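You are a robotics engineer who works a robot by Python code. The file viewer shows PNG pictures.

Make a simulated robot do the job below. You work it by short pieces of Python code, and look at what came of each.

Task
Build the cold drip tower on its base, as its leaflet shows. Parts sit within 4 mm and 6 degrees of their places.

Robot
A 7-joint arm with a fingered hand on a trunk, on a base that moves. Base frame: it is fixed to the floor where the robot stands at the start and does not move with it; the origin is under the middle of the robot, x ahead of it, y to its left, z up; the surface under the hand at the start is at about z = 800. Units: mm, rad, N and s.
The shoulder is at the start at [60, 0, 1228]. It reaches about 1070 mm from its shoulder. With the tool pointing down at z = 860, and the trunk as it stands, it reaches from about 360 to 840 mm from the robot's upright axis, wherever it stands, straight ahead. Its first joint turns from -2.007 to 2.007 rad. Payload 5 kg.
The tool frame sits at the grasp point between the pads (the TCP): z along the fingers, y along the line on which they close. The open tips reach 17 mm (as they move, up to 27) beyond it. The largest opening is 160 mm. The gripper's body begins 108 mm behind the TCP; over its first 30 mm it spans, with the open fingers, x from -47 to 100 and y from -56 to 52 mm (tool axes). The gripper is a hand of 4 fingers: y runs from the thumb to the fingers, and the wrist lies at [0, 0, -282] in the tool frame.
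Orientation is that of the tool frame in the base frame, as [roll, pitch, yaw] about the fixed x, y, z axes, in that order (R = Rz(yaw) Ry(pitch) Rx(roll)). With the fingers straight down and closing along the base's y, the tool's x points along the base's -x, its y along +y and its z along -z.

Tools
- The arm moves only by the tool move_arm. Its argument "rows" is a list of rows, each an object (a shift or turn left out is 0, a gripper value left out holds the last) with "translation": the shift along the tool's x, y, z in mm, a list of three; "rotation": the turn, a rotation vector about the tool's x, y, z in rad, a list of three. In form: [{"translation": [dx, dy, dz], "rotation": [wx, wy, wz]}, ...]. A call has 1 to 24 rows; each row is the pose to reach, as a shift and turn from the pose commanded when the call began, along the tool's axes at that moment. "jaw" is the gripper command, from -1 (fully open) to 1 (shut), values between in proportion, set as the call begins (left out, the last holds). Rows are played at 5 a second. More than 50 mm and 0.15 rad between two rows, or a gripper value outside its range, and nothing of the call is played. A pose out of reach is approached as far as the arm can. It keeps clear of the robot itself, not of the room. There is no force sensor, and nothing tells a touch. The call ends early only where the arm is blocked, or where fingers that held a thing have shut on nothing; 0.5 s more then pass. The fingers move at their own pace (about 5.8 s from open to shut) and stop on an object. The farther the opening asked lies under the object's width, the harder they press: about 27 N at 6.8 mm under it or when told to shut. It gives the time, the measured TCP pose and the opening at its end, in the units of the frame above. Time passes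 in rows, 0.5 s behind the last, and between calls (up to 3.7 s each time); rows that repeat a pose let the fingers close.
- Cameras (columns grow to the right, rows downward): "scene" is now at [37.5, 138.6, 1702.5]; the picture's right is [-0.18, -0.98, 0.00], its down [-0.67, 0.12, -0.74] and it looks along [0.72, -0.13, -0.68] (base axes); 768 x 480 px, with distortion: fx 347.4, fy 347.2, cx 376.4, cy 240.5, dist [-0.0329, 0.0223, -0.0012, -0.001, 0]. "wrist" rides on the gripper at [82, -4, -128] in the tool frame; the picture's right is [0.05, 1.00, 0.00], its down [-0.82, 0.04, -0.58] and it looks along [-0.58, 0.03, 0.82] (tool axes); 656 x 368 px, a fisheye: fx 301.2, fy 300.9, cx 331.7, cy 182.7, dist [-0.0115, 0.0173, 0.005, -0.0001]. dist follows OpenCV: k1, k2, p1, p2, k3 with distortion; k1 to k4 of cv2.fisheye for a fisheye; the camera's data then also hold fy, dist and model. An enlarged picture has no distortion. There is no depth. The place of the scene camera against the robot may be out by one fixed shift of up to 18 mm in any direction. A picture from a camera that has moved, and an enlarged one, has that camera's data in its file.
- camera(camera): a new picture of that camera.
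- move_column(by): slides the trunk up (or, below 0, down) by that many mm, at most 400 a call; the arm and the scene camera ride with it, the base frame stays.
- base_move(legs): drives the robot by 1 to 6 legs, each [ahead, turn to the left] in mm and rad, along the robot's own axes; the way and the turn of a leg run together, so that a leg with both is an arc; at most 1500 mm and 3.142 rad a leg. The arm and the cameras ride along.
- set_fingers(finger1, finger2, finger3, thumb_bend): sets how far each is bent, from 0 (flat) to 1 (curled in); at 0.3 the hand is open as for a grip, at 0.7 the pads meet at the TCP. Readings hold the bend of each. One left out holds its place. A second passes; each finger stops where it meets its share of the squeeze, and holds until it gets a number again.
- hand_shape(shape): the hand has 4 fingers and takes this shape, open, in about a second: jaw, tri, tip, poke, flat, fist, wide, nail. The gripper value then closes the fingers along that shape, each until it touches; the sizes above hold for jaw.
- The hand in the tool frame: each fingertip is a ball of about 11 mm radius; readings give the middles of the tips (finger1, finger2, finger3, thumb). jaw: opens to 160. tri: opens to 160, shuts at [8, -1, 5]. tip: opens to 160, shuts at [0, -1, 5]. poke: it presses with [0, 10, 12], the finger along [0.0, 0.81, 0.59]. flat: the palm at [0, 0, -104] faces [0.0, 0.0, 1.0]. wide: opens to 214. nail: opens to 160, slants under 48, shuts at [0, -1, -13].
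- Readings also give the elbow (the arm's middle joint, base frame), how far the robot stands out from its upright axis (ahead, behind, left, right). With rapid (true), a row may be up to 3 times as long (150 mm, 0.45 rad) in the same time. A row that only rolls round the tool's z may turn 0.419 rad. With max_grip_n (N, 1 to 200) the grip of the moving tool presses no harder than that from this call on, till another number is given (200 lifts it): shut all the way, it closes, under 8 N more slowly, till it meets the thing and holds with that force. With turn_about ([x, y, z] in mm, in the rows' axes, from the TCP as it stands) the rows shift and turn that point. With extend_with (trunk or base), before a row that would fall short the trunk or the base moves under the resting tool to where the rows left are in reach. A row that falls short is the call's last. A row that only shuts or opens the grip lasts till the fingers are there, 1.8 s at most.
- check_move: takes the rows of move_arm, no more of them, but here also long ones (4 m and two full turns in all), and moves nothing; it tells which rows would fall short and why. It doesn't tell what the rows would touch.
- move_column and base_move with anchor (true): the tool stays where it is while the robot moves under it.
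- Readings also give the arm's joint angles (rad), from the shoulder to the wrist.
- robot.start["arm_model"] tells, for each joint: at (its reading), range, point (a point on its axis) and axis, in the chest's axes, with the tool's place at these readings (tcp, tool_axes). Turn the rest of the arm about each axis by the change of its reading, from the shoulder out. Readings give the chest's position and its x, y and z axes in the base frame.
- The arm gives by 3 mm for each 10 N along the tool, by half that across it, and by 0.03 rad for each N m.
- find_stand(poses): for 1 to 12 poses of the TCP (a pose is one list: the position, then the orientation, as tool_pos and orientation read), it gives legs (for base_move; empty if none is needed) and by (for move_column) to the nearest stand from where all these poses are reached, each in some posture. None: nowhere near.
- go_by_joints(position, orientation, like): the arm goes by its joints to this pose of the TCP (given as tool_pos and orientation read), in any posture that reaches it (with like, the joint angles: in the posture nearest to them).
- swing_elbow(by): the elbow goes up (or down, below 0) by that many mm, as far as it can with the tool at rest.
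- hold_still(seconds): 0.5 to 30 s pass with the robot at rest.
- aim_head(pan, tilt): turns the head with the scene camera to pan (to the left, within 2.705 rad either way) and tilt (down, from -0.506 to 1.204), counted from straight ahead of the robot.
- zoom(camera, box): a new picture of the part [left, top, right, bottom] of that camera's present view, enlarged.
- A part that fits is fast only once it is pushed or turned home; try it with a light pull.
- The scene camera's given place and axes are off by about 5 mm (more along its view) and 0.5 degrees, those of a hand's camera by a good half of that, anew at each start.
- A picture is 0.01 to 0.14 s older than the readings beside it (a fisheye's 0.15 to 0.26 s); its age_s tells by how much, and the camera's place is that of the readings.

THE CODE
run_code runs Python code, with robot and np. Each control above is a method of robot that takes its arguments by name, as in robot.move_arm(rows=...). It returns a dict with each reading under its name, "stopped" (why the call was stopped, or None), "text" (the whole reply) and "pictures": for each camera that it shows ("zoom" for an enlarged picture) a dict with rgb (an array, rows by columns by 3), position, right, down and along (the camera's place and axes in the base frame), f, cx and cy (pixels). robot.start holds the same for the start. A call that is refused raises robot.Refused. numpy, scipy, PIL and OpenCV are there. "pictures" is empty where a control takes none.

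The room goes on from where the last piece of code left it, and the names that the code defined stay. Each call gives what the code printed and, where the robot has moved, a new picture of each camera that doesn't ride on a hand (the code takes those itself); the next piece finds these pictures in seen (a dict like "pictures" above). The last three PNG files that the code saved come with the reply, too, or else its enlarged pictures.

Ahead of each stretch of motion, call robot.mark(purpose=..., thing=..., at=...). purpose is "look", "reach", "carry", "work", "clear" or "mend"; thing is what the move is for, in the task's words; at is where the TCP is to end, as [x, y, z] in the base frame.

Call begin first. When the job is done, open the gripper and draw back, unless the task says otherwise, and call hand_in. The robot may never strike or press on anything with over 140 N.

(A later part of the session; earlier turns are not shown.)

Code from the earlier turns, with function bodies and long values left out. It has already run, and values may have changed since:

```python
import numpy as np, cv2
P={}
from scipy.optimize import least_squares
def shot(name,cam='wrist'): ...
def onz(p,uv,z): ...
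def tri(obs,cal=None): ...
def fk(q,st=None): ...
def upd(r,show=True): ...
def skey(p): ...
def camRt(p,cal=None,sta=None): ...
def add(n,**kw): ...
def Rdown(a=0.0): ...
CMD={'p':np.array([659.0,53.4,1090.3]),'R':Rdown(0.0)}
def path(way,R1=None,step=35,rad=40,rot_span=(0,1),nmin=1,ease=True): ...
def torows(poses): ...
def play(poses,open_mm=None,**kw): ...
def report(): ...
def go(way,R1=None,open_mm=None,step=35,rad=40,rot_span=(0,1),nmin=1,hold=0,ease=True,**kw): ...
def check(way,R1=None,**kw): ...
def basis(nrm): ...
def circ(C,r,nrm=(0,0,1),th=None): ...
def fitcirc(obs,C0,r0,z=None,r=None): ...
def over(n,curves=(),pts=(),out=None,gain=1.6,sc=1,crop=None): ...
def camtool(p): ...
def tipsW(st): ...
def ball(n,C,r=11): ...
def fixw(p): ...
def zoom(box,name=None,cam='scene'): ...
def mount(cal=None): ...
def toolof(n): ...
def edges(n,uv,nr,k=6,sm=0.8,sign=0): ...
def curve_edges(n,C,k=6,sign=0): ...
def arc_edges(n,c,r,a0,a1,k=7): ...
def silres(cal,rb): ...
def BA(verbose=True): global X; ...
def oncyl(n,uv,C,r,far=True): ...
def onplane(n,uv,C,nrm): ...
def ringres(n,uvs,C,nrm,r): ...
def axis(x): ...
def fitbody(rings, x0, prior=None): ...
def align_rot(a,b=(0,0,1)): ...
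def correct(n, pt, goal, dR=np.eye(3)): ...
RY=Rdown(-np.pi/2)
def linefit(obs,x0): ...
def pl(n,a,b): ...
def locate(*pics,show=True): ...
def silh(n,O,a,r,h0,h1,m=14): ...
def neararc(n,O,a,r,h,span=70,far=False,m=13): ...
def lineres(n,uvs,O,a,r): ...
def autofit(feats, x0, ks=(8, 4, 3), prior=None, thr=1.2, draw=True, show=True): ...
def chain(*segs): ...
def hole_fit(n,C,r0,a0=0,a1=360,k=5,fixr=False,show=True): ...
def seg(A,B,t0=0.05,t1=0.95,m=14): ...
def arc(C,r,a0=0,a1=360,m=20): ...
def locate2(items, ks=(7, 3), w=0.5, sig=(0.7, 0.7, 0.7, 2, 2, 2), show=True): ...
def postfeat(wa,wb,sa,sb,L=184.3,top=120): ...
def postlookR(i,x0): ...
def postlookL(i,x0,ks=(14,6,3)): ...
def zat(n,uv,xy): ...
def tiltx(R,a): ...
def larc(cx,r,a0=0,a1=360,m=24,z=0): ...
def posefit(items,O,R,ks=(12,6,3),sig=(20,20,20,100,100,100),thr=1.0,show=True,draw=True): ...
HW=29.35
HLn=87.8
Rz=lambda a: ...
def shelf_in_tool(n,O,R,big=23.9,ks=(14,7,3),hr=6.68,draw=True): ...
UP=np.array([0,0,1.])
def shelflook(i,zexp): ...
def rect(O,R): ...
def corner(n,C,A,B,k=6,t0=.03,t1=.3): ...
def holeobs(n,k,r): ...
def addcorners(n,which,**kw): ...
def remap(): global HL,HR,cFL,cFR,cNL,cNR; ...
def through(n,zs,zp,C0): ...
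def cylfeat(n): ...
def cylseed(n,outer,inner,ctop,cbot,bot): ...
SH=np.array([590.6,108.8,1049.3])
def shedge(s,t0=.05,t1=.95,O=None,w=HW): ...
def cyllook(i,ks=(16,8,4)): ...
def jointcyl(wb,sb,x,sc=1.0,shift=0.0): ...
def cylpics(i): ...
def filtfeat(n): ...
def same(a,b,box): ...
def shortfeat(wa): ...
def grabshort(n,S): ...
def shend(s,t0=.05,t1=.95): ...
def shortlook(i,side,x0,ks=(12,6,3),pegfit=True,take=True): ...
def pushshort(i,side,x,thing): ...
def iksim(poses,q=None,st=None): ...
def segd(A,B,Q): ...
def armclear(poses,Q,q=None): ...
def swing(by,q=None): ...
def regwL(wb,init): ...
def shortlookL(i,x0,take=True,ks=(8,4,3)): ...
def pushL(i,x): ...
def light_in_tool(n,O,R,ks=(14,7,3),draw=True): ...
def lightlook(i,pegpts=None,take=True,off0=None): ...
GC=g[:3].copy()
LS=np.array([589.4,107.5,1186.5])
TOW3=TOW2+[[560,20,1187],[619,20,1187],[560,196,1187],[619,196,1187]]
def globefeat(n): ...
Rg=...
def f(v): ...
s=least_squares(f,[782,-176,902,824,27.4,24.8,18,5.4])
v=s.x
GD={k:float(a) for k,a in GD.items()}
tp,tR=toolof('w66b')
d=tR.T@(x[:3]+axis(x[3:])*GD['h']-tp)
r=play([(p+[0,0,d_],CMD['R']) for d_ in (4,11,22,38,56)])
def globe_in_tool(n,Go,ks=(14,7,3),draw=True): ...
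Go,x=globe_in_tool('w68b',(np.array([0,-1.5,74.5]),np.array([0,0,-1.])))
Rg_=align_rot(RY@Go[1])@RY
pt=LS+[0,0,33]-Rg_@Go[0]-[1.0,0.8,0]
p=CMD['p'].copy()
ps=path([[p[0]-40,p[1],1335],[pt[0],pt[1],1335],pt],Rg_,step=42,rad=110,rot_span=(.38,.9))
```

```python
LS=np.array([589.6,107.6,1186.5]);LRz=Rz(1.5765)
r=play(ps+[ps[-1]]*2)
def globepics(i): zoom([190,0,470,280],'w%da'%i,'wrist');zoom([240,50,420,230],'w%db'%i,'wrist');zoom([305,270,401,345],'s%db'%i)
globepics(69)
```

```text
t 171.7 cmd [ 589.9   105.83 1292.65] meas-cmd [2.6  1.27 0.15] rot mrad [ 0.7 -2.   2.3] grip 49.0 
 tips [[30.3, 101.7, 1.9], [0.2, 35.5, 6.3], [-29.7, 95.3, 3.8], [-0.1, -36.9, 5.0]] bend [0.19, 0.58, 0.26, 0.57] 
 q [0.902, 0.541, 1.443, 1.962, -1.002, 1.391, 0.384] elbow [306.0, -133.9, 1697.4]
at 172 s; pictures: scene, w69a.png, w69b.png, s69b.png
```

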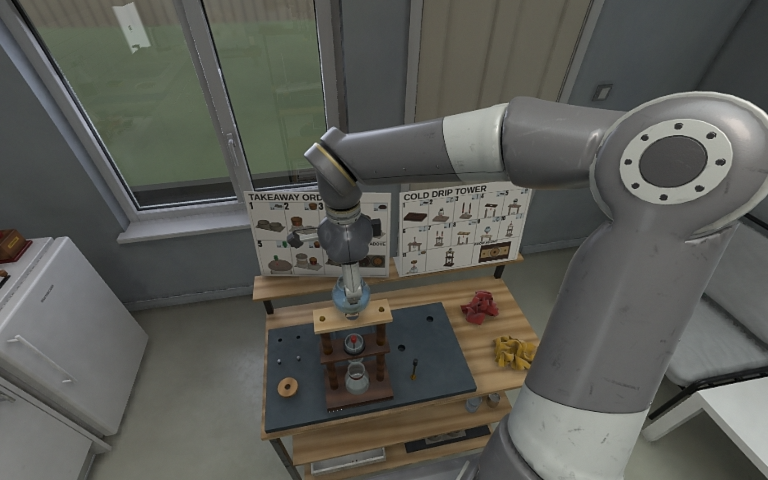

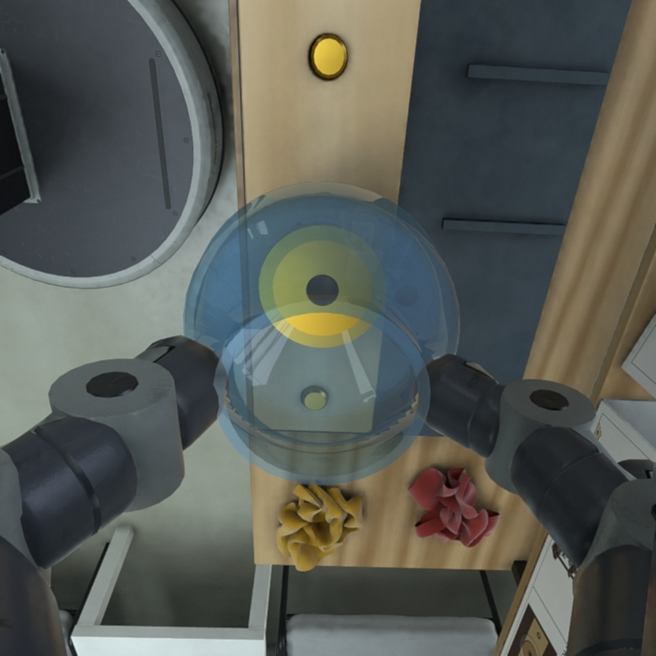

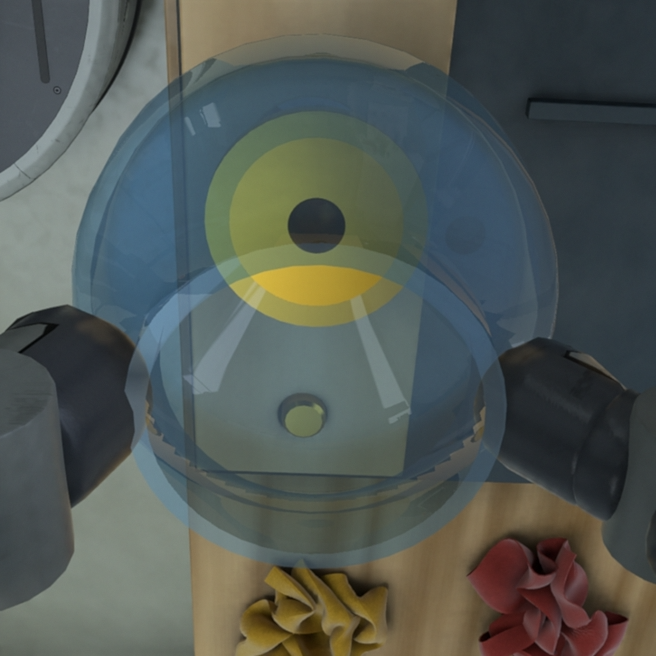

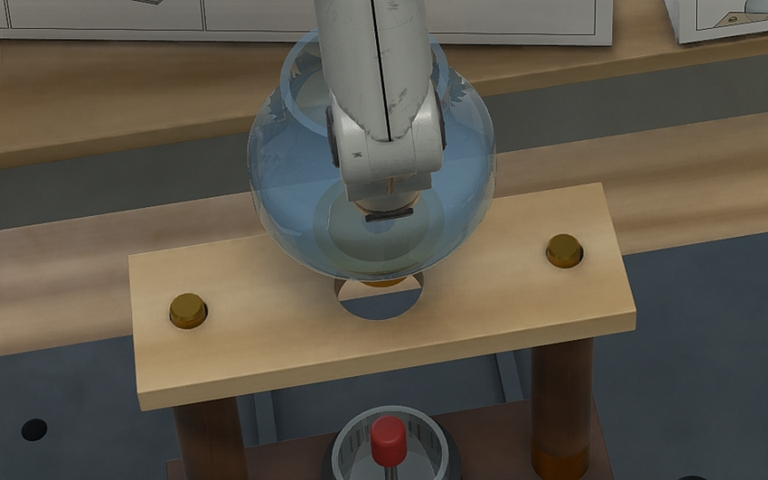

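```python
def lsedge(s,t0,t1,z=0): return LS+seg([-HLn,s*HW,z],[HLn,s*HW,z],t0,t1)@LRz.T
def lsend(s,t0=.05,t1=.95): return LS+seg([s*HLn,-HW,0],[s*HLn,HW,0],t0,t1)@LRz.T
def regS(sb): locate2([(sb,lsend(1)),(sb,lsend(-1)),(sb,lsedge(-1,.02,.17)),(sb,lsedge(-1,.8,.98)),(sb,lsedge(1,.02,.98,-11.8))],ks=(6,4,3))
def globelook(i,Go,t0=.7):
    wa,wb,sb='w%da'%i,'w%db'%i,'s%db'%i
    locate2([(wa,lsedge(-1,t0,.95)),(wa,arc(LS+LRz@[68,0,0],6.7))],ks=(10,6,3),sig=(2,2,1,2,2,2),show=False)
    locate2([(wa,lsedge(-1,t0,.95)),(wa,lsedge(1,t0,.95)),(wa,arc(LS+LRz@[68,0,0],6.7)),(wb,lsend(-1,.15,.85),.5)],ks=(5,3,2),sig=(2,2,2,2,2,2))
    regS(sb)
    Go,x=globe_in_tool(wb,Go,ks=(5,4,3),draw=False);a=axis(x[3:])
    print('wrist floor-hole',x[:3]-LS)
    c=hole_fit(sb,x[:3],GD['rf'],120,240,k=8,fixr=True,show=False);print('scene floor-hole',c[:2]-LS[:2])
    over(sb,[arc(LS,15.8,m=30),circ(x[:3],GD['rf'],a)[::3],circ(x[:3]+a*GD['h'],GD['ro'],a)[::2]]);over(wa,[lsedge(-1,t0,.95),lsedge(1,t0,.95),lsend(-1),arc(LS+LRz@[68,0,0],6.7),arc(LS+LRz@[-68,0,0],6.7)])
    return Go,x,c
Go,x,c=globelook(69,Go)
```

```text
loc w69a [-0.95 -0.09 -0.4  -0.58 -0.16 -0.12] [(14, 0.2), (14, -0.4), (20, 0.3), (14, 0.5)]
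loc s69b [ 0.01  0.08  0.12 -0.01  0.03  0.13] [(14, 0.2), (14, -0.3), (14, -0.2), (14, -0.2), (14, 0.3)]
[ 590.71  106.57 1220.39] [-0.69  1.2 ] tool [ 1.91 -2.19 73.08] [ -13.48    9.67 -999.86]
wrist floor-hole [ 1.11 -1.03 33.89]
scene floor-hole [ 1.97 -1.56]
at 172 s; pictures: o_s69b.png, o_w69a.png
```

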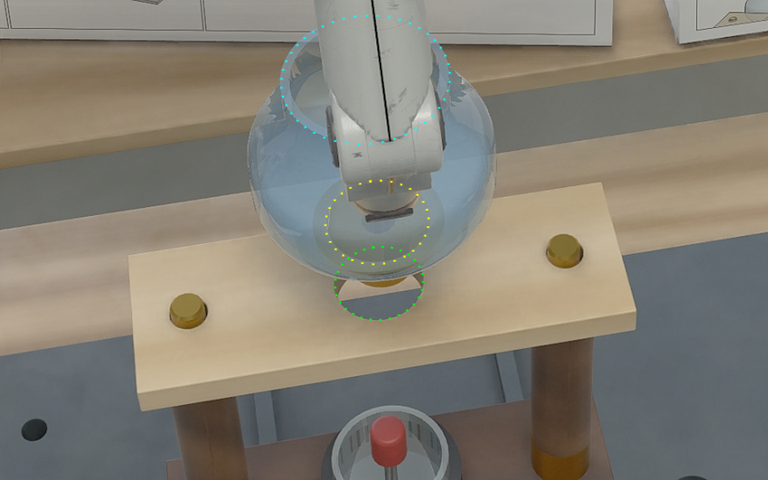

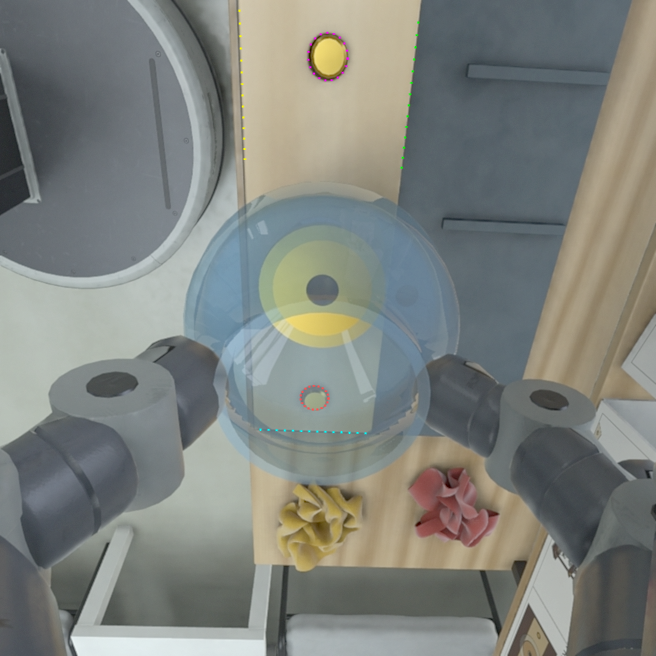

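```python
p=CMD['p']+[-1.2,1.3,0]
r=play([(p-[0,0,d_],CMD['R']) for d_ in (2,6,12,17,20,20)])
globepics(70);Go,x,c=globelook(70,Go)
```

```text
t 173.0 cmd [ 588.7   107.13 1272.65] meas-cmd [ 0.2   0.57 -1.65] rot mrad [ 0.7 -3.   3.3] grip 49.0 
 tips [[30.3, 101.7, 1.9], [0.2, 35.5, 6.3], [-29.7, 95.3, 3.8], [-0.1, -36.9, 5.0]] bend [0.19, 0.58, 0.26, 0.57] 
 q [0.876, 0.557, 1.408, 1.995, -1.011, 1.337, 0.426] elbow [310.4, -138.5, 1692.1]
loc w70a [-0.82  1.97 -1.77 -0.7  -0.09 -0.09] [(14, 0.0), (14, -0.2), (20, 0.2), (13, 0.5)]
loc s70b [-0.    0.09  0.12 -0.04 -0.07  0.12] [(14, 0.2), (14, -0.3), (14, -0.2), (14, -0.2), (14, 0.3)]
[ 588.4   106.   1200.87] [-2.22 15.2 ] tool [ 1.03 -2.18 73.15] [  -1.18    9.63 -999.95]
wrist floor-hole [-1.2  -1.6  14.37]
scene floor-hole [-1.91 -0.61]
at 173 s; pictures: scene, s70b.png, o_s70b.png, o_w70a.png
```

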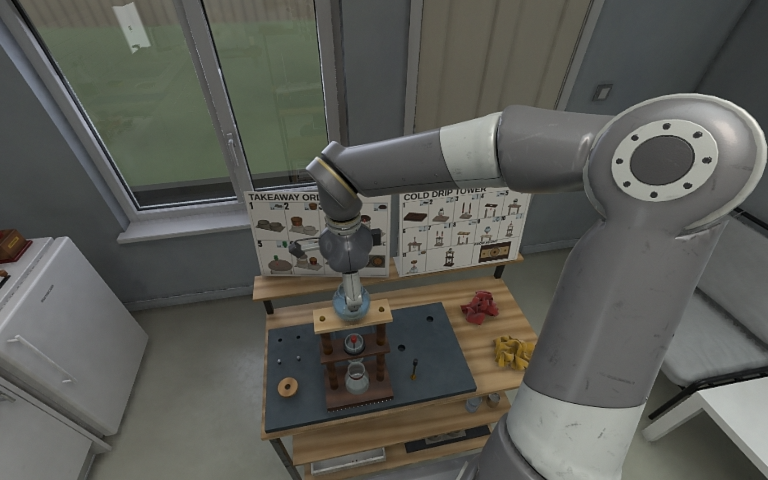

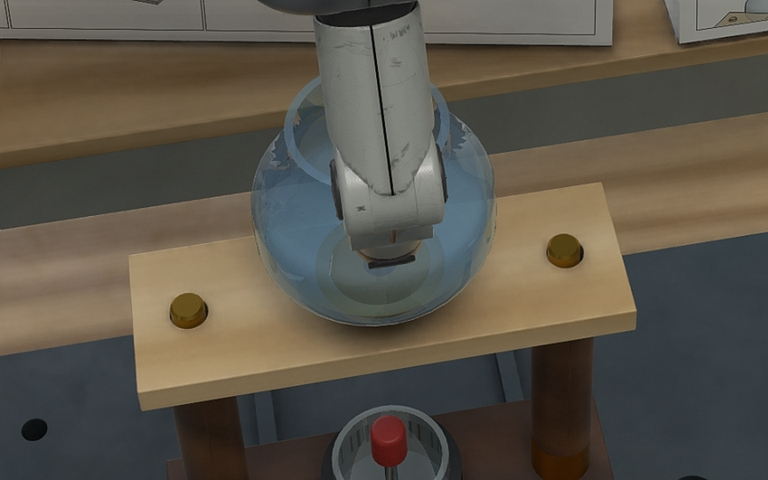

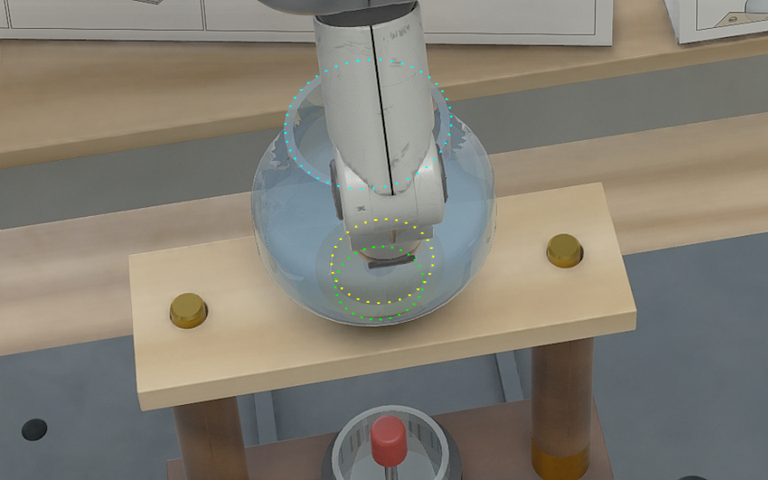

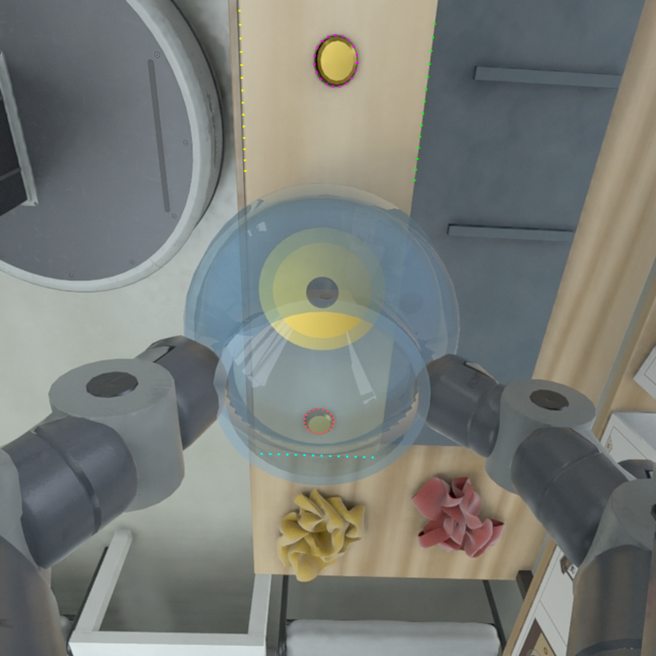

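```python
p=CMD['p']+[1.0,0.6,0]
r=play([(p-[0,0,d_],CMD['R']) for d_ in (1.5,4.5,7.5,10,11.5,11.5)])
globepics(71);Go,x,c=globelook(71,Go)
```

```text
t 174.3 cmd [ 589.7   107.73 1261.15] meas-cmd [-1.   -0.03  1.65] rot mrad [ 1.7 -3.   2.3] grip 49.0 
 tips [[30.3, 101.7, 1.9], [0.2, 35.5, 6.3], [-29.7, 95.3, 3.8], [-0.1, -36.9, 5.0]] bend [0.19, 0.58, 0.26, 0.57] 
 q [0.864, 0.565, 1.391, 2.009, -1.018, 1.311, 0.449] elbow [317.1, -134.9, 1692.1]
loc w71a [ 0.55  1.03  0.67 -0.52  0.1   0.04] [(14, -0.0), (14, -0.2), (20, 0.2), (11, 0.5)]
loc s71b [0.08 0.01 0.28 0.45 0.65 0.27] [(14, 0.4), (14, -0.4), (14, -0.2), (14, -0.1), (14, 0.3)]
[ 588.98  106.78 1190.68] [-3.67 -0.96] tool [ 1.92 -2.09 72.66] [ -15.32    9.21 -999.84]
wrist floor-hole [-0.62 -0.82  4.18]
scene floor-hole [-0.49 -0.72]
at 174 s; pictures: scene, s71b.png, o_s71b.png, o_w71a.png
```

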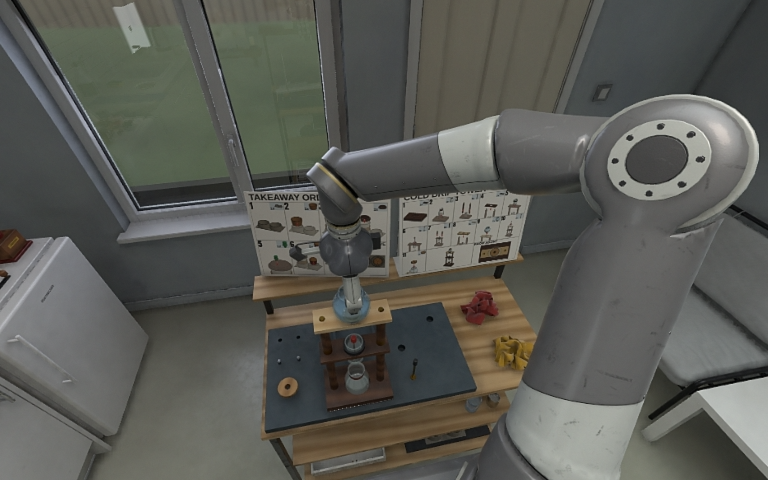

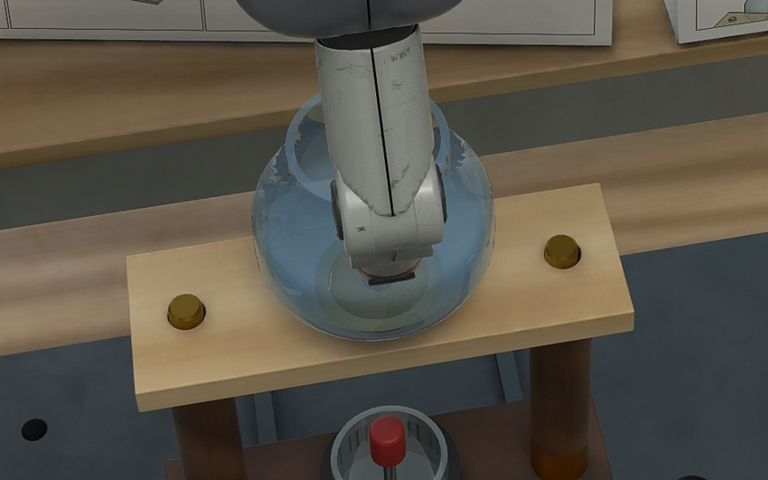

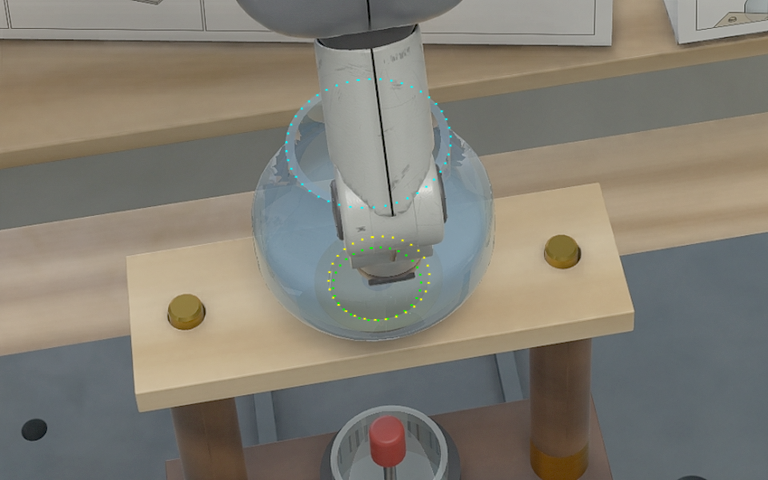

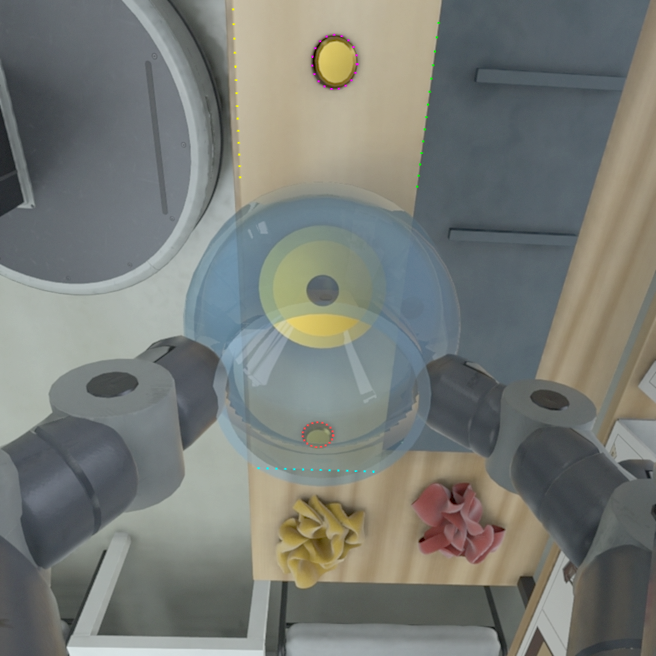

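```python
import inspect
print(list(P.keys()))
shot('s72','scene')
zoom([385,330,445,390],'s72n')
zoom([258,362,318,412],'s72l')
```

```text
['s0', 'w0', 's0z0', 's0z1', 's0z2', 's0z3', 's1', 'l1', 'l2', 'l3', 'w1a', 'w1b', 'w1c', 'w1d', 'w1e', 's1a', 's1b', 's1c', 's1d', 'legs', 's2', 'w2', 'l4', 's2a', 's2e', 's2b', 's2c', 's2d', 'l5', 'w2a', 'w2b', 'w2d', 'w3', 's3', 'w3a', 'w3b', 'w3d', 'w3e', 's3a', 'w4', 'w4a', 's4a', 'w4d', 'w4b', 'w4e', 'l6', 'w5a', 's5a', 'w6a', 's6a', 'w6b', 'l7', 'l8', 'l9', 's6b', 'w6c', 'w7b', 's7b', 'w7c', 's8b', 'w8c', 's9a', 'w10', 'w10a', 's10a', 'w10b', 's10b', 'w11a', 's11a', 'w12a', 's12a', 'w13', 'w13a', 's13a', 'w13b', 's13b', 'w14a', 's14a', 'w14b', 's14b', 'w15a', 's15a', 'w15b', 's15b', 'w16a', 's16a', 's16b', 'w17a', 's17a', 'w17b', 's17b', 'w18a', 's18a', 'w18b', 's18b', 'w19a', 's19a', 'w19b', 's19b', 'w20a', 's20a', 'w20b', 's20b', 'w21a', 's21a', 'w21b', 's21b', 'w22', 'w22a', 's22a', 'w23a', 's23a', 'w24a', 's24a', 's24b', 'w25', 'w25a', 's25a', 'w25b', 's25b', 'w26a', 's26a', 'w26b', 's26b', 'w27a', 'w27b', 's27b', 'w28a', 's28b', 's28c', 'w29a', 's29b', 'w30a', 's30a', 'w30b', 'w31b', 'w32a', 'w32b', 's32a', 's32b', 'w33a', 'w33b', 's33b', 'w34a', 'w34b', 's34b', 'w35a', 'w35b', 's35b', 'w36a', 'w36b', 's36b', 'w37b', 's37b', 's37f', 'w38a', 'w38b', 's38a', 'w39b', 's39f', 'w40a', 'w40b', 's40b', 'w41b', 's41b', 'w42b', 's42b', 'w43b', 's43b', 'w44b', 's44b', 's44c', 'w45a', 's45b', 's45c', 'w46a', 'w47a', 'w47b', 's47b', 'w48a', 'w48b', 's48b', 'w49a', 'w49b', 's49b', 'w50a', 'w50b', 's50b', 'w51a', 's51b', 'w52a', 'w52b', 's52b', 'w53a', 'w53b', 's53b', 'w54a', 'w54b', 's54b', 'w55a', 'w55b', 's55b', 'w56a', 'w56b', 's56b', 'w57a', 'w57b', 's57b', 'w58a', 'w58b', 's58b', 'w59a', 'w59c', 's59b', 'w60a', 's60b', 'w61a',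 's61b', 'w62a', 'w62b', 's62b', 'w63a', 'w63b', 's63b', 'w64a', 's64b', 'w65a', 's65b', 's65g', 's65', 'l10', 'l11', 'w66a', 'w66b', 's66b', 'w67b', 'w68b', 's68g', 'w69a', 'w69b', 's69b', 'w70a', 'w70b', 's70b', 'w71a', 'w71b', 's71b']
at 174 s; pictures: s72.png, s72n.png, s72l.png
```

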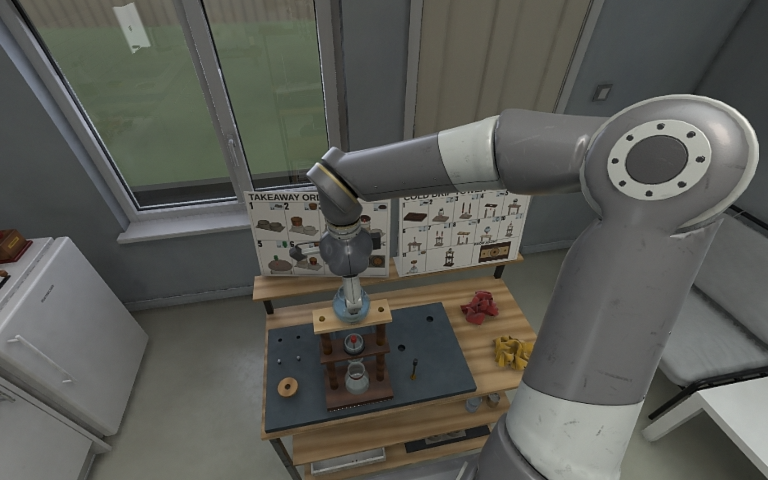

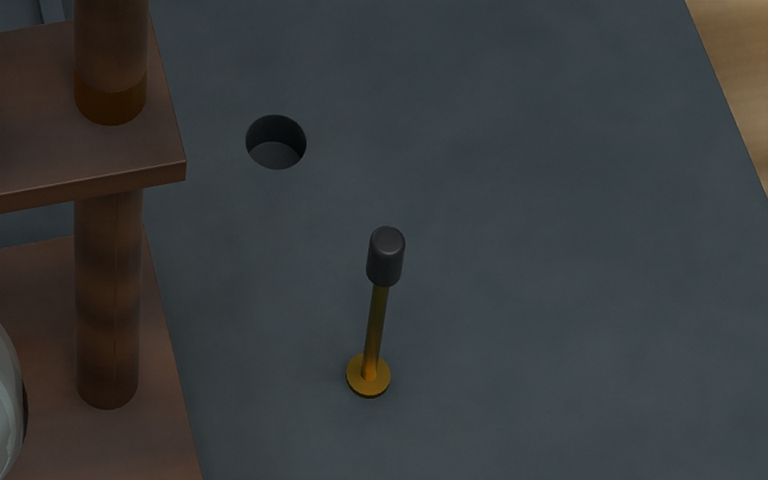

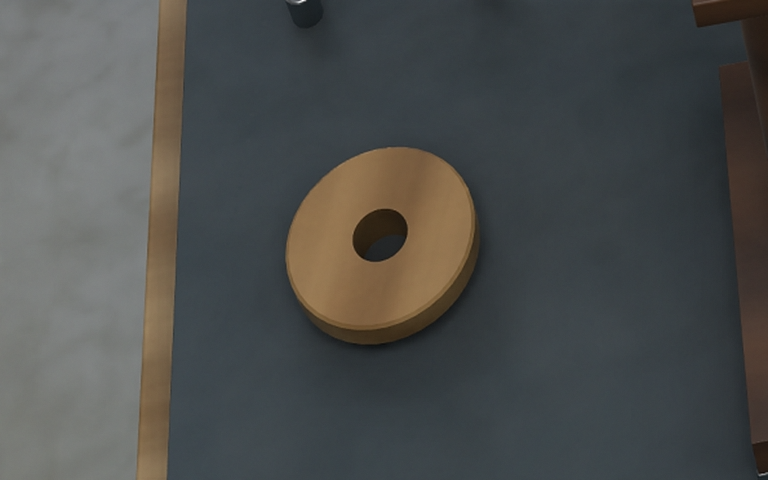

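```python
zoom([492,217,528,243],'l12')
zoom([396,246,436,276],'l13')
zoom([430,242,470,272],'l14')
```

```text
at 174 s; pictures: l12.png, l13.png, l14.png
```

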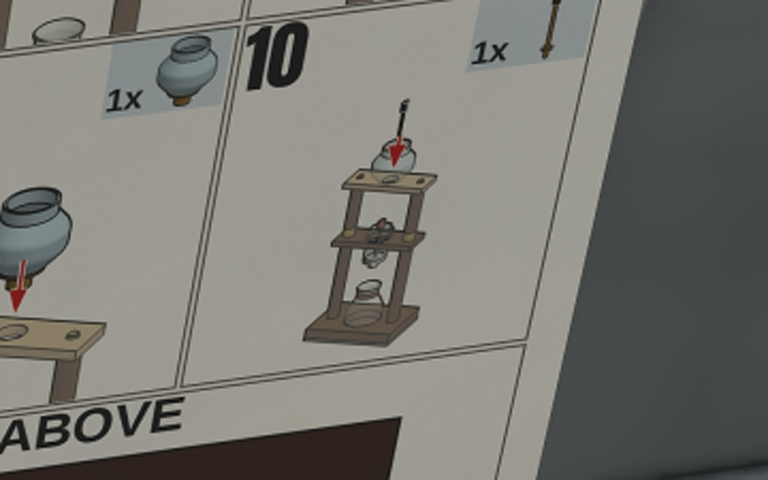

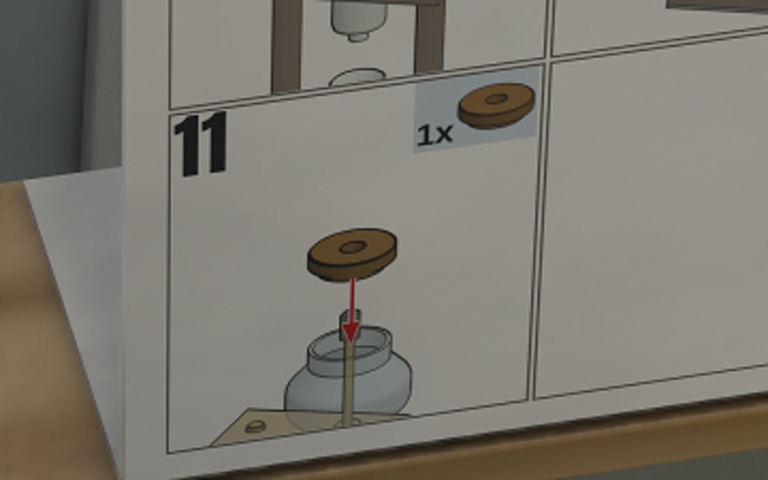

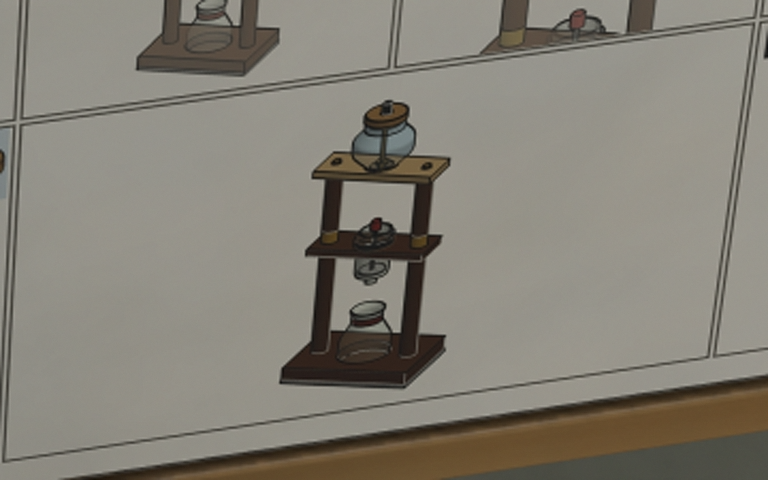

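```python
zoom([512,210,530,224],'l15')
zoom([305,270,401,345],'s72b')
zoom([190,0,470,280],'w72a','wrist')
print(TOW3)
print(GD)
```

```text
[[591, 40, 1191], [591, 40, 1120], [591, 109, 1092], [561, 20, 1049], [620, 20, 1049], [561, 197, 1049], [620, 197, 1049], [590, 176, 1191], [590, 176, 1120], [560, 20, 1187], [619, 20, 1187], [560, 196, 1187], [619, 196, 1187]]
{'ro': 27.429974280912543, 'ri': 24.377653104655934, 'rf': 17.982745366692015, 'rh': 6.0155568507205, 'h': 76.15852691253599}
at 174 s; pictures: l15.png, s72b.png, w72a.png
```

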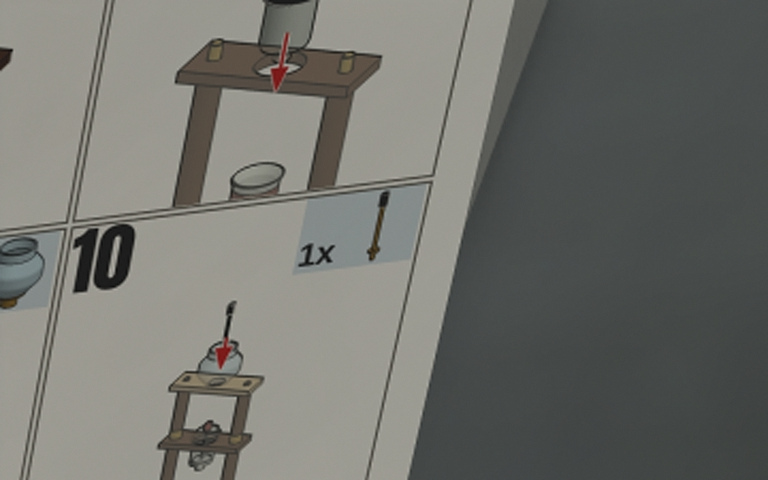

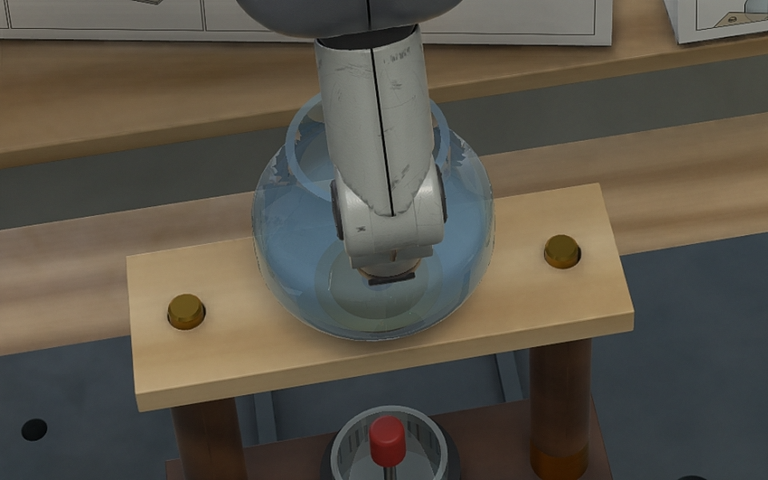

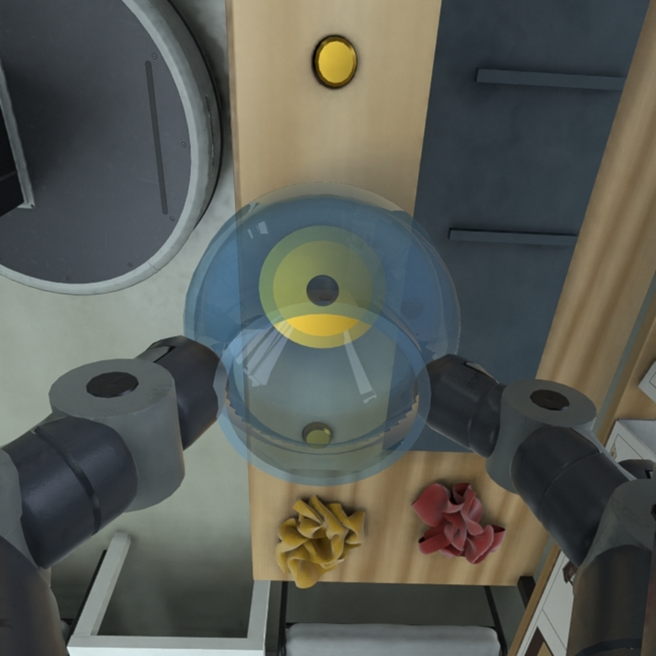

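```python
print([j['range'] for j in robot.start['arm_model']['joints']] if 'joints' in robot.start['arm_model'] else robot.start['arm_model'])
TOW4=TOW3+[[589+42*np.cos(a),107+42*np.sin(a),1228] for a in np.arange(0,6.28,0.785)]+[[589+28*np.cos(a),107+28*np.sin(a),1267] for a in np.arange(0,6.28,0.785)]
for yaw in (-180,-170,90,0):
    Rn=Rdown(np.radians(yaw+ (0.01 if yaw==-180 else -0.5 if yaw==90 else 0)))
    ps=chain(dict(way=[[589.7,107.7,1320],[587,-100,1320],[586,-100,1040],[585,-63,975]],R1=Rn,step=45,rad=50,rot_span=(0.1,0.75)),dict(way=[[585,-62,921]],step=20))
    print(yaw,len(ps)); o=armclear(ps,TOW4)
    print(np.array([q for q,_ in o]).min(0).round(2),np.array([q for q,_ in o]).max(0).round(2))
```

```text
{'at': [0.00122, 0.37036, 0.12671, 1.84237, -0.35186, 1.09135, -1.71479], 'range': [[-1.95477, 1.95477], [-0.31416, 2.70526], [-2.56563, 2.56563], [0.03491, 2.56563], [-2.86234, 2.86234], [-2.86234, 2.86234], [-3.00197, 3.00197]], 'point': [[59.9, -0.1, -99.9], [59.9, -0.1, 0.1], [101.9, -0.2, 108.3], [236.5, 4.6, 346.5], [360.0, 21.1, 303.3], [572.2, 53.4, 144.0], [572.3, 53.4, 74.0]], 'axis': [[0.0001, 0.0001, -1.0], [0.0013, 1.0, 0.0001], [0.3619, -0.0005, 0.9322], [-0.1165, 0.9921, 0.0458], [0.7939, 0.1207, -0.5959], [0.1244, 0.857, -0.5], [0.0002, 0.0001, -1.0]], 'slides': [False, False, False, False, False, False, False], 'tcp': [572.3, 53.4, -137.8], 'tool_axes': [[-1.0, 0.0, -0.0002], [0.0, 1.0, 0.0001], [0.0002, 0.0001, -1.0]]}
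-180 22
clearance upper, elbow, forearm, hand [303. 231.  32.  20.] end q [ 0.61  0.99  0.51  2.06 -1.36  0.52  2.32] elbow [ 440. -180. 1551.]
[ 0.61  0.42  0.51  1.94 -1.36  0.52  0.39] [ 1.36  0.99  1.5   2.12 -0.86  1.42  2.32]
-170 22
clearance upper, elbow, forearm, hand [305. 235.  32.  20.] end q [ 0.63  1.    0.54  2.06 -1.4   0.55  2.16] elbow [ 437. -189. 1547.]
[ 0.63  0.43  0.54  1.95 -1.4   0.55  0.39] [ 1.37  1.    1.51  2.12 -0.88  1.43  2.16]
90 38
clearance upper, elbow, forearm, hand [330. 259.  32.  20.] end q [ 1.03  1.36  1.    2.06 -1.96  1.14 -2.45] elbow [ 375. -311. 1426.]
[ 0.87  0.53  1.    1.95 -1.96  1.14 -2.72] [ 1.4   1.36  1.69  2.12 -0.99  1.62  0.43]
0 22
clearance upper, elbow, forearm, hand [329. 257.  32.  20.] end q [ 0.97  1.28  0.93  2.06 -1.86  1.02 -0.85] elbow [ 388. -293. 1456.]
[ 0.88  0.53  0.93  1.95 -1.86  1.02 -1.14] [ 1.41  1.28  1.64  2.12 -0.99  1.55  0.42]
at 174 s; pictures: none, as the robot has not moved
```

```python
robot.mark(purpose='clear',thing='globe',at=[589.5,107.7,1305])
play([(CMD['p']+[0,0,1.0],CMD['R'])]*4,open_mm=72)
go([[589.5,107.7,1305]],RY,step=18,hold=0)
zoom([305,270,401,345],'s73b')
zoom([190,0,470,280],'w73a','wrist')
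zoom([240,50,420,230],'w73b','wrist')
```

```text
t 175.6 cmd [ 589.7   107.73 1262.15] meas-cmd [ 0.5  -1.33 -0.95] rot mrad [-0.3 -1.   2.3] grip 71.3 
 tips [[29.6, 120.1, -11.5], [-1.0, 46.4, 5.8], [-29.8, 120.8, -10.9], [0.6, -48.2, 3.9]] bend [0.05, 0.52, 0.06, 0.52] 
 q [0.866, 0.565, 1.389, 2.009, -1.018, 1.311, 0.445] elbow [317.1, -134.9, 1692.1]
t 176.9 cmd [ 589.5  107.7 1305. ] meas-cmd [ 1.6 -1.1 -1.5] rot mrad [-2.   4.6  0.2] grip 71.5 
 tips [[29.6, 125.1, -15.1], [-1.0, 46.4, 5.8], [-30.6, 122.7, -13.0], [0.6, -48.2, 3.9]] bend [0.01, 0.52, 0.02, 0.52] 
 q [0.918, 0.538, 1.459, 1.944, -0.984, 1.419, 0.349] elbow [301.3, -136.8, 1696.0]
at 177 s; pictures: scene, s73b.png, w73a.png, w73b.png
```

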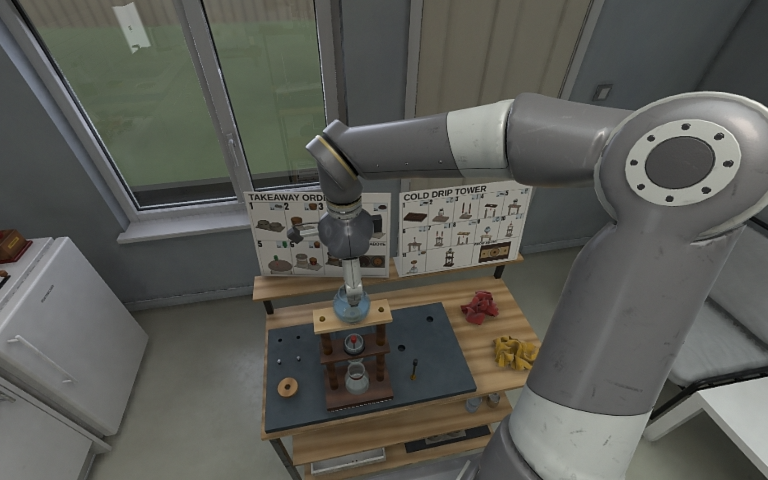

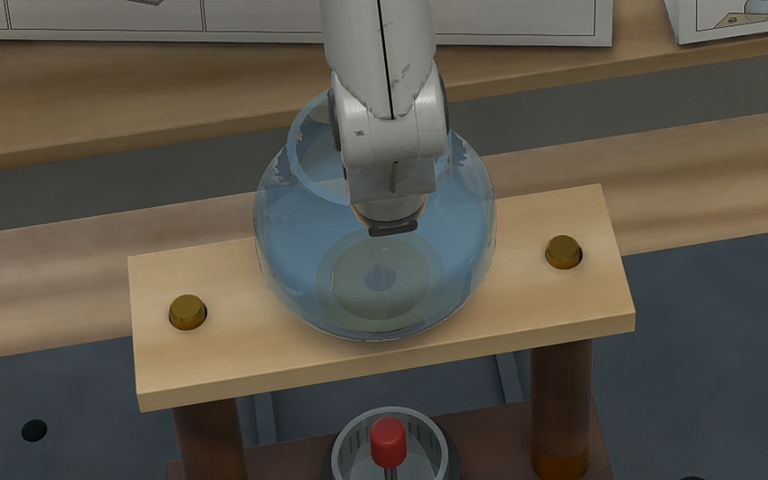

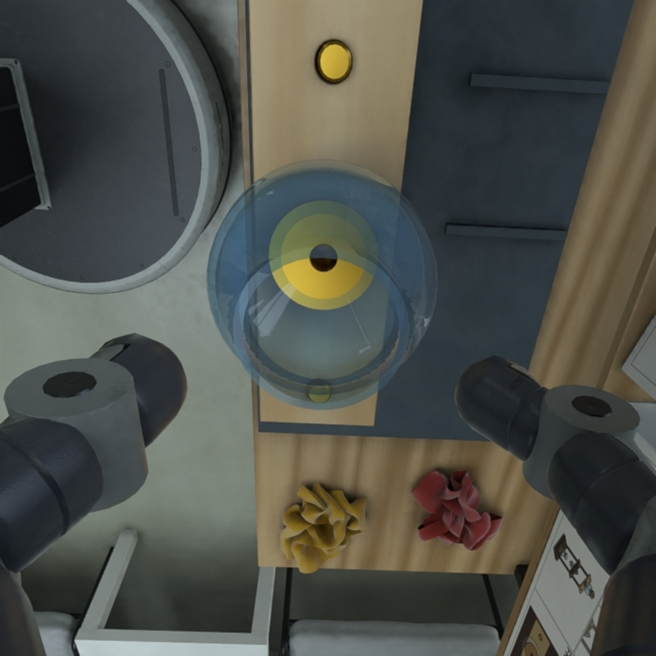

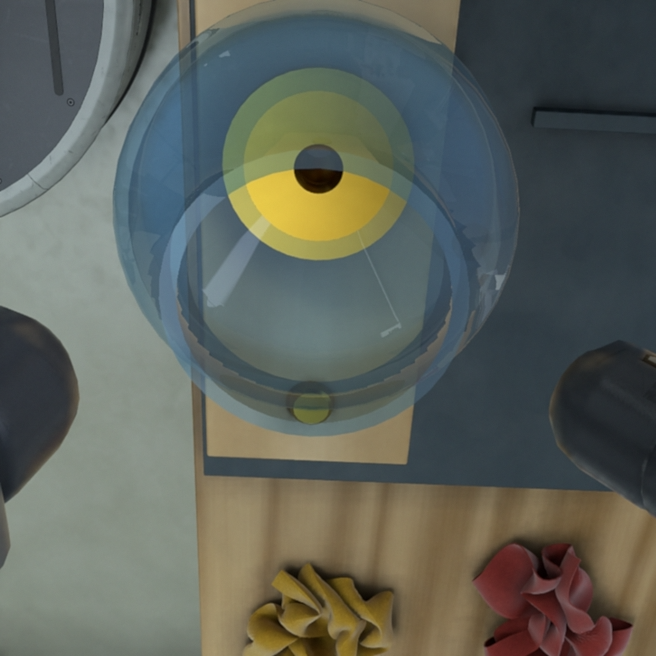

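```python
print('hole',tri([('w73b',(318.5,168.5)),('s73b',(380,277))]), onz('w73b',(318.5,168.5),1190.7), onz('s73b',(380,277),1190.7))
RN=Rdown(np.radians(-178))
ps=path([[587,-105,1312],[585,-92,1060],[585,-64,962]],RN,step=45,rad=70,rot_span=(0.03,0.7))
print(len(ps)); armclear(ps,TOW4)
print(robot.check_move(rows=torows(ps))['text'])
print(np.array([p for p,_ in ps]).round(0))
```

```text
hole (array([ 589.4,  106.8, 1190.4]), array([0.14, 0.14])) [ 589.35  107.03 1190.7 ] [ 589.25  106.69 1190.7 ]
16
clearance upper, elbow, forearm, hand [322. 260.  49.  23.] end q [ 0.68  0.91  0.59  2.1  -1.29  0.59  2.19] elbow [ 417. -186. 1580.]
every row is in reach
fingertips at the last pose, as now bent (base frame): [[620.0, -188.0, 977.0], [587.0, -110.0, 956.0], [560.0, -188.0, 975.0], [584.0, -16.0, 958.0]]
[[ 589.   90. 1306.]
 [ 589.   66. 1306.]
 [ 589.   37. 1307.]
 [ 588.    4. 1308.]
 [ 588.  -33. 1310.]
 [ 587.  -73. 1303.]
 [ 587.  -99. 1271.]
 [ 586. -101. 1227.]
 [ 586.  -98. 1183.]
 [ 586.  -96. 1140.]
 [ 585.  -93. 1100.]
 [ 585.  -89. 1063.]
 [ 585.  -83. 1030.]
 [ 585.  -75. 1002.]
 [ 585.  -69.  979.]
 [ 585.  -64.  962.]]
at 177 s; pictures: scene
```

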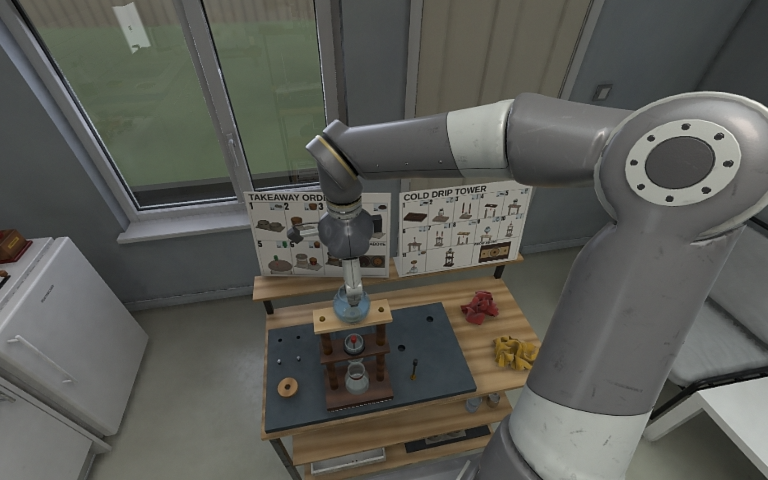

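```python
robot.mark(purpose='reach',thing='valve needle',at=[585,-63,922])
play(ps+[ps[-1]],open_mm=36)
zoom([215,20,445,250],'w74a','wrist')
zoom([270,60,390,180],'w74b','wrist')
zoom([385,330,445,390],'s74n')
```

```text
t 180.7 cmd [585. -64. 962.] meas-cmd [0.7 1.2 0.2] rot mrad [ 2.7 -2.9  0.1] grip 35.6 
 tips [[29.6, 125.1, -15.1], [0.6, 27.8, 5.4], [-30.4, 125.4, -15.0], [0.1, -31.3, 3.6]] bend [0.01, 0.61, 0.01, 0.61] 
 q [0.679, 0.915, 0.597, 2.094, -1.297, 0.586, 2.194] elbow [417.7, -186.5, 1580.3]
at 181 s; pictures: scene, w74a.png, w74b.png, s74n.png
```

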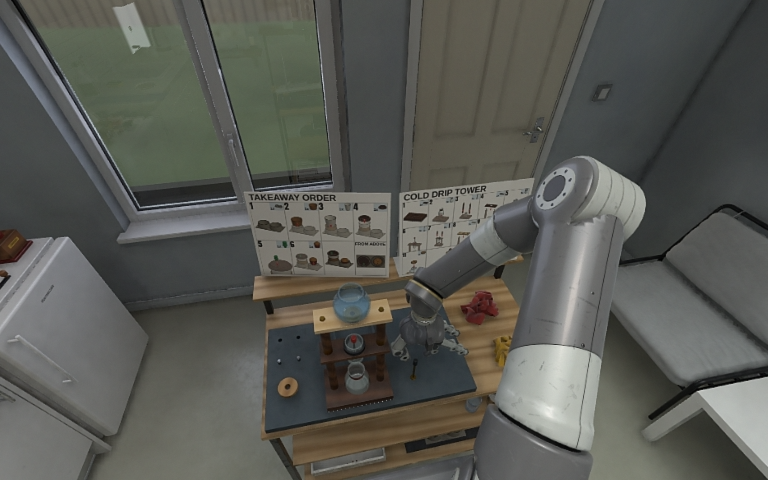

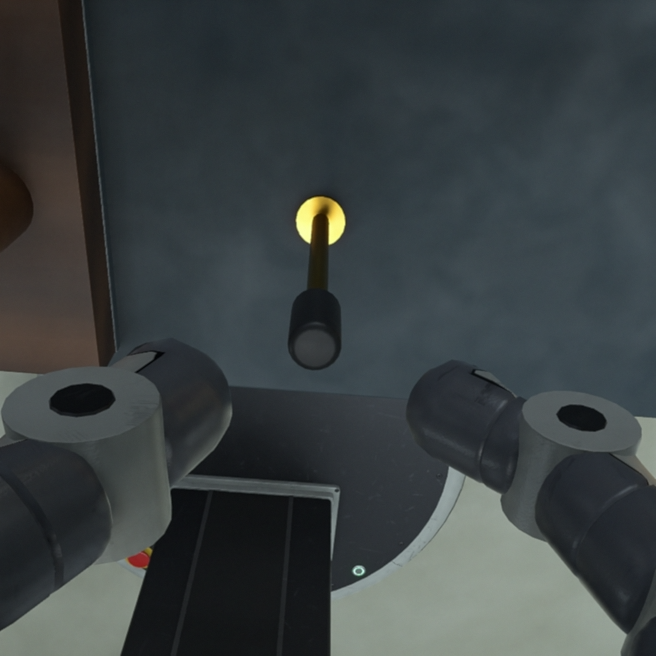

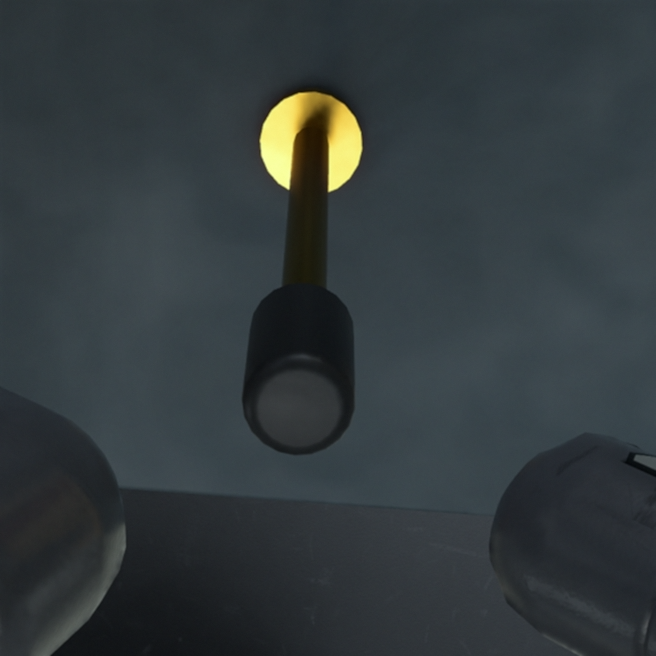

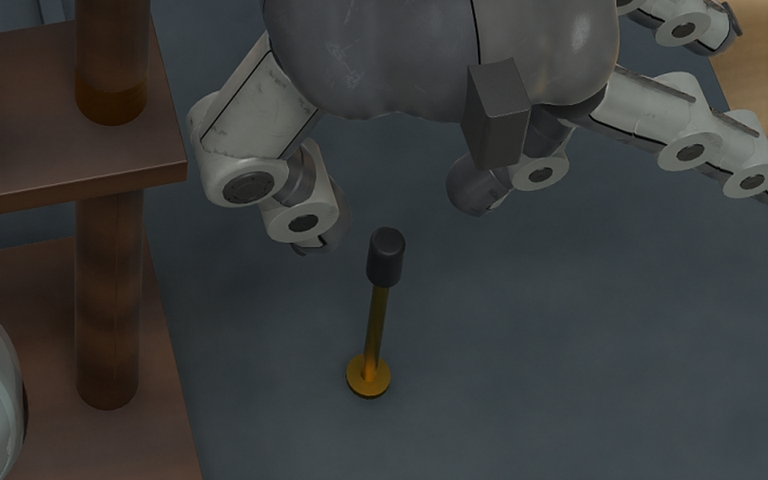

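```python
Nt,e=tri([('w74b',(297.5,410)),('s74n',(387,239))]); print(Nt,e)
Nd,e=tri([('w74b',(311,143)),('s74n',(368.5,374.5))]); print(Nd,e)
tp,tR=toolof('w74b'); print('tool',tp, 'in tool',tR.T@(Nt-tp), tR.T@(Nd-tp))
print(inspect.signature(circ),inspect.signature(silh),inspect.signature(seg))
u=(Nt-Nd)/np.linalg.norm(Nt-Nd)
cs=[circ(Nd,9),circ(Nt-2*u,6.5),circ(Nt-20*u,6.5),circ(Nd,3),circ(Nt,4.5)]
over('w74b',cs,crop=(180,60,440,480),sc=2); over('s74n',cs,crop=(320,210,440,410),sc=4)
```

```text
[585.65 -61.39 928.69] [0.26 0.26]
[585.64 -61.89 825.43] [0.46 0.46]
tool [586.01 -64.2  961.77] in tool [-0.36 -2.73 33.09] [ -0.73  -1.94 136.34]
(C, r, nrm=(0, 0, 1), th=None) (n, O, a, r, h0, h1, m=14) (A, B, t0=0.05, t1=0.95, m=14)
at 181 s; pictures: o_w74b.png, o_s74n.png
```

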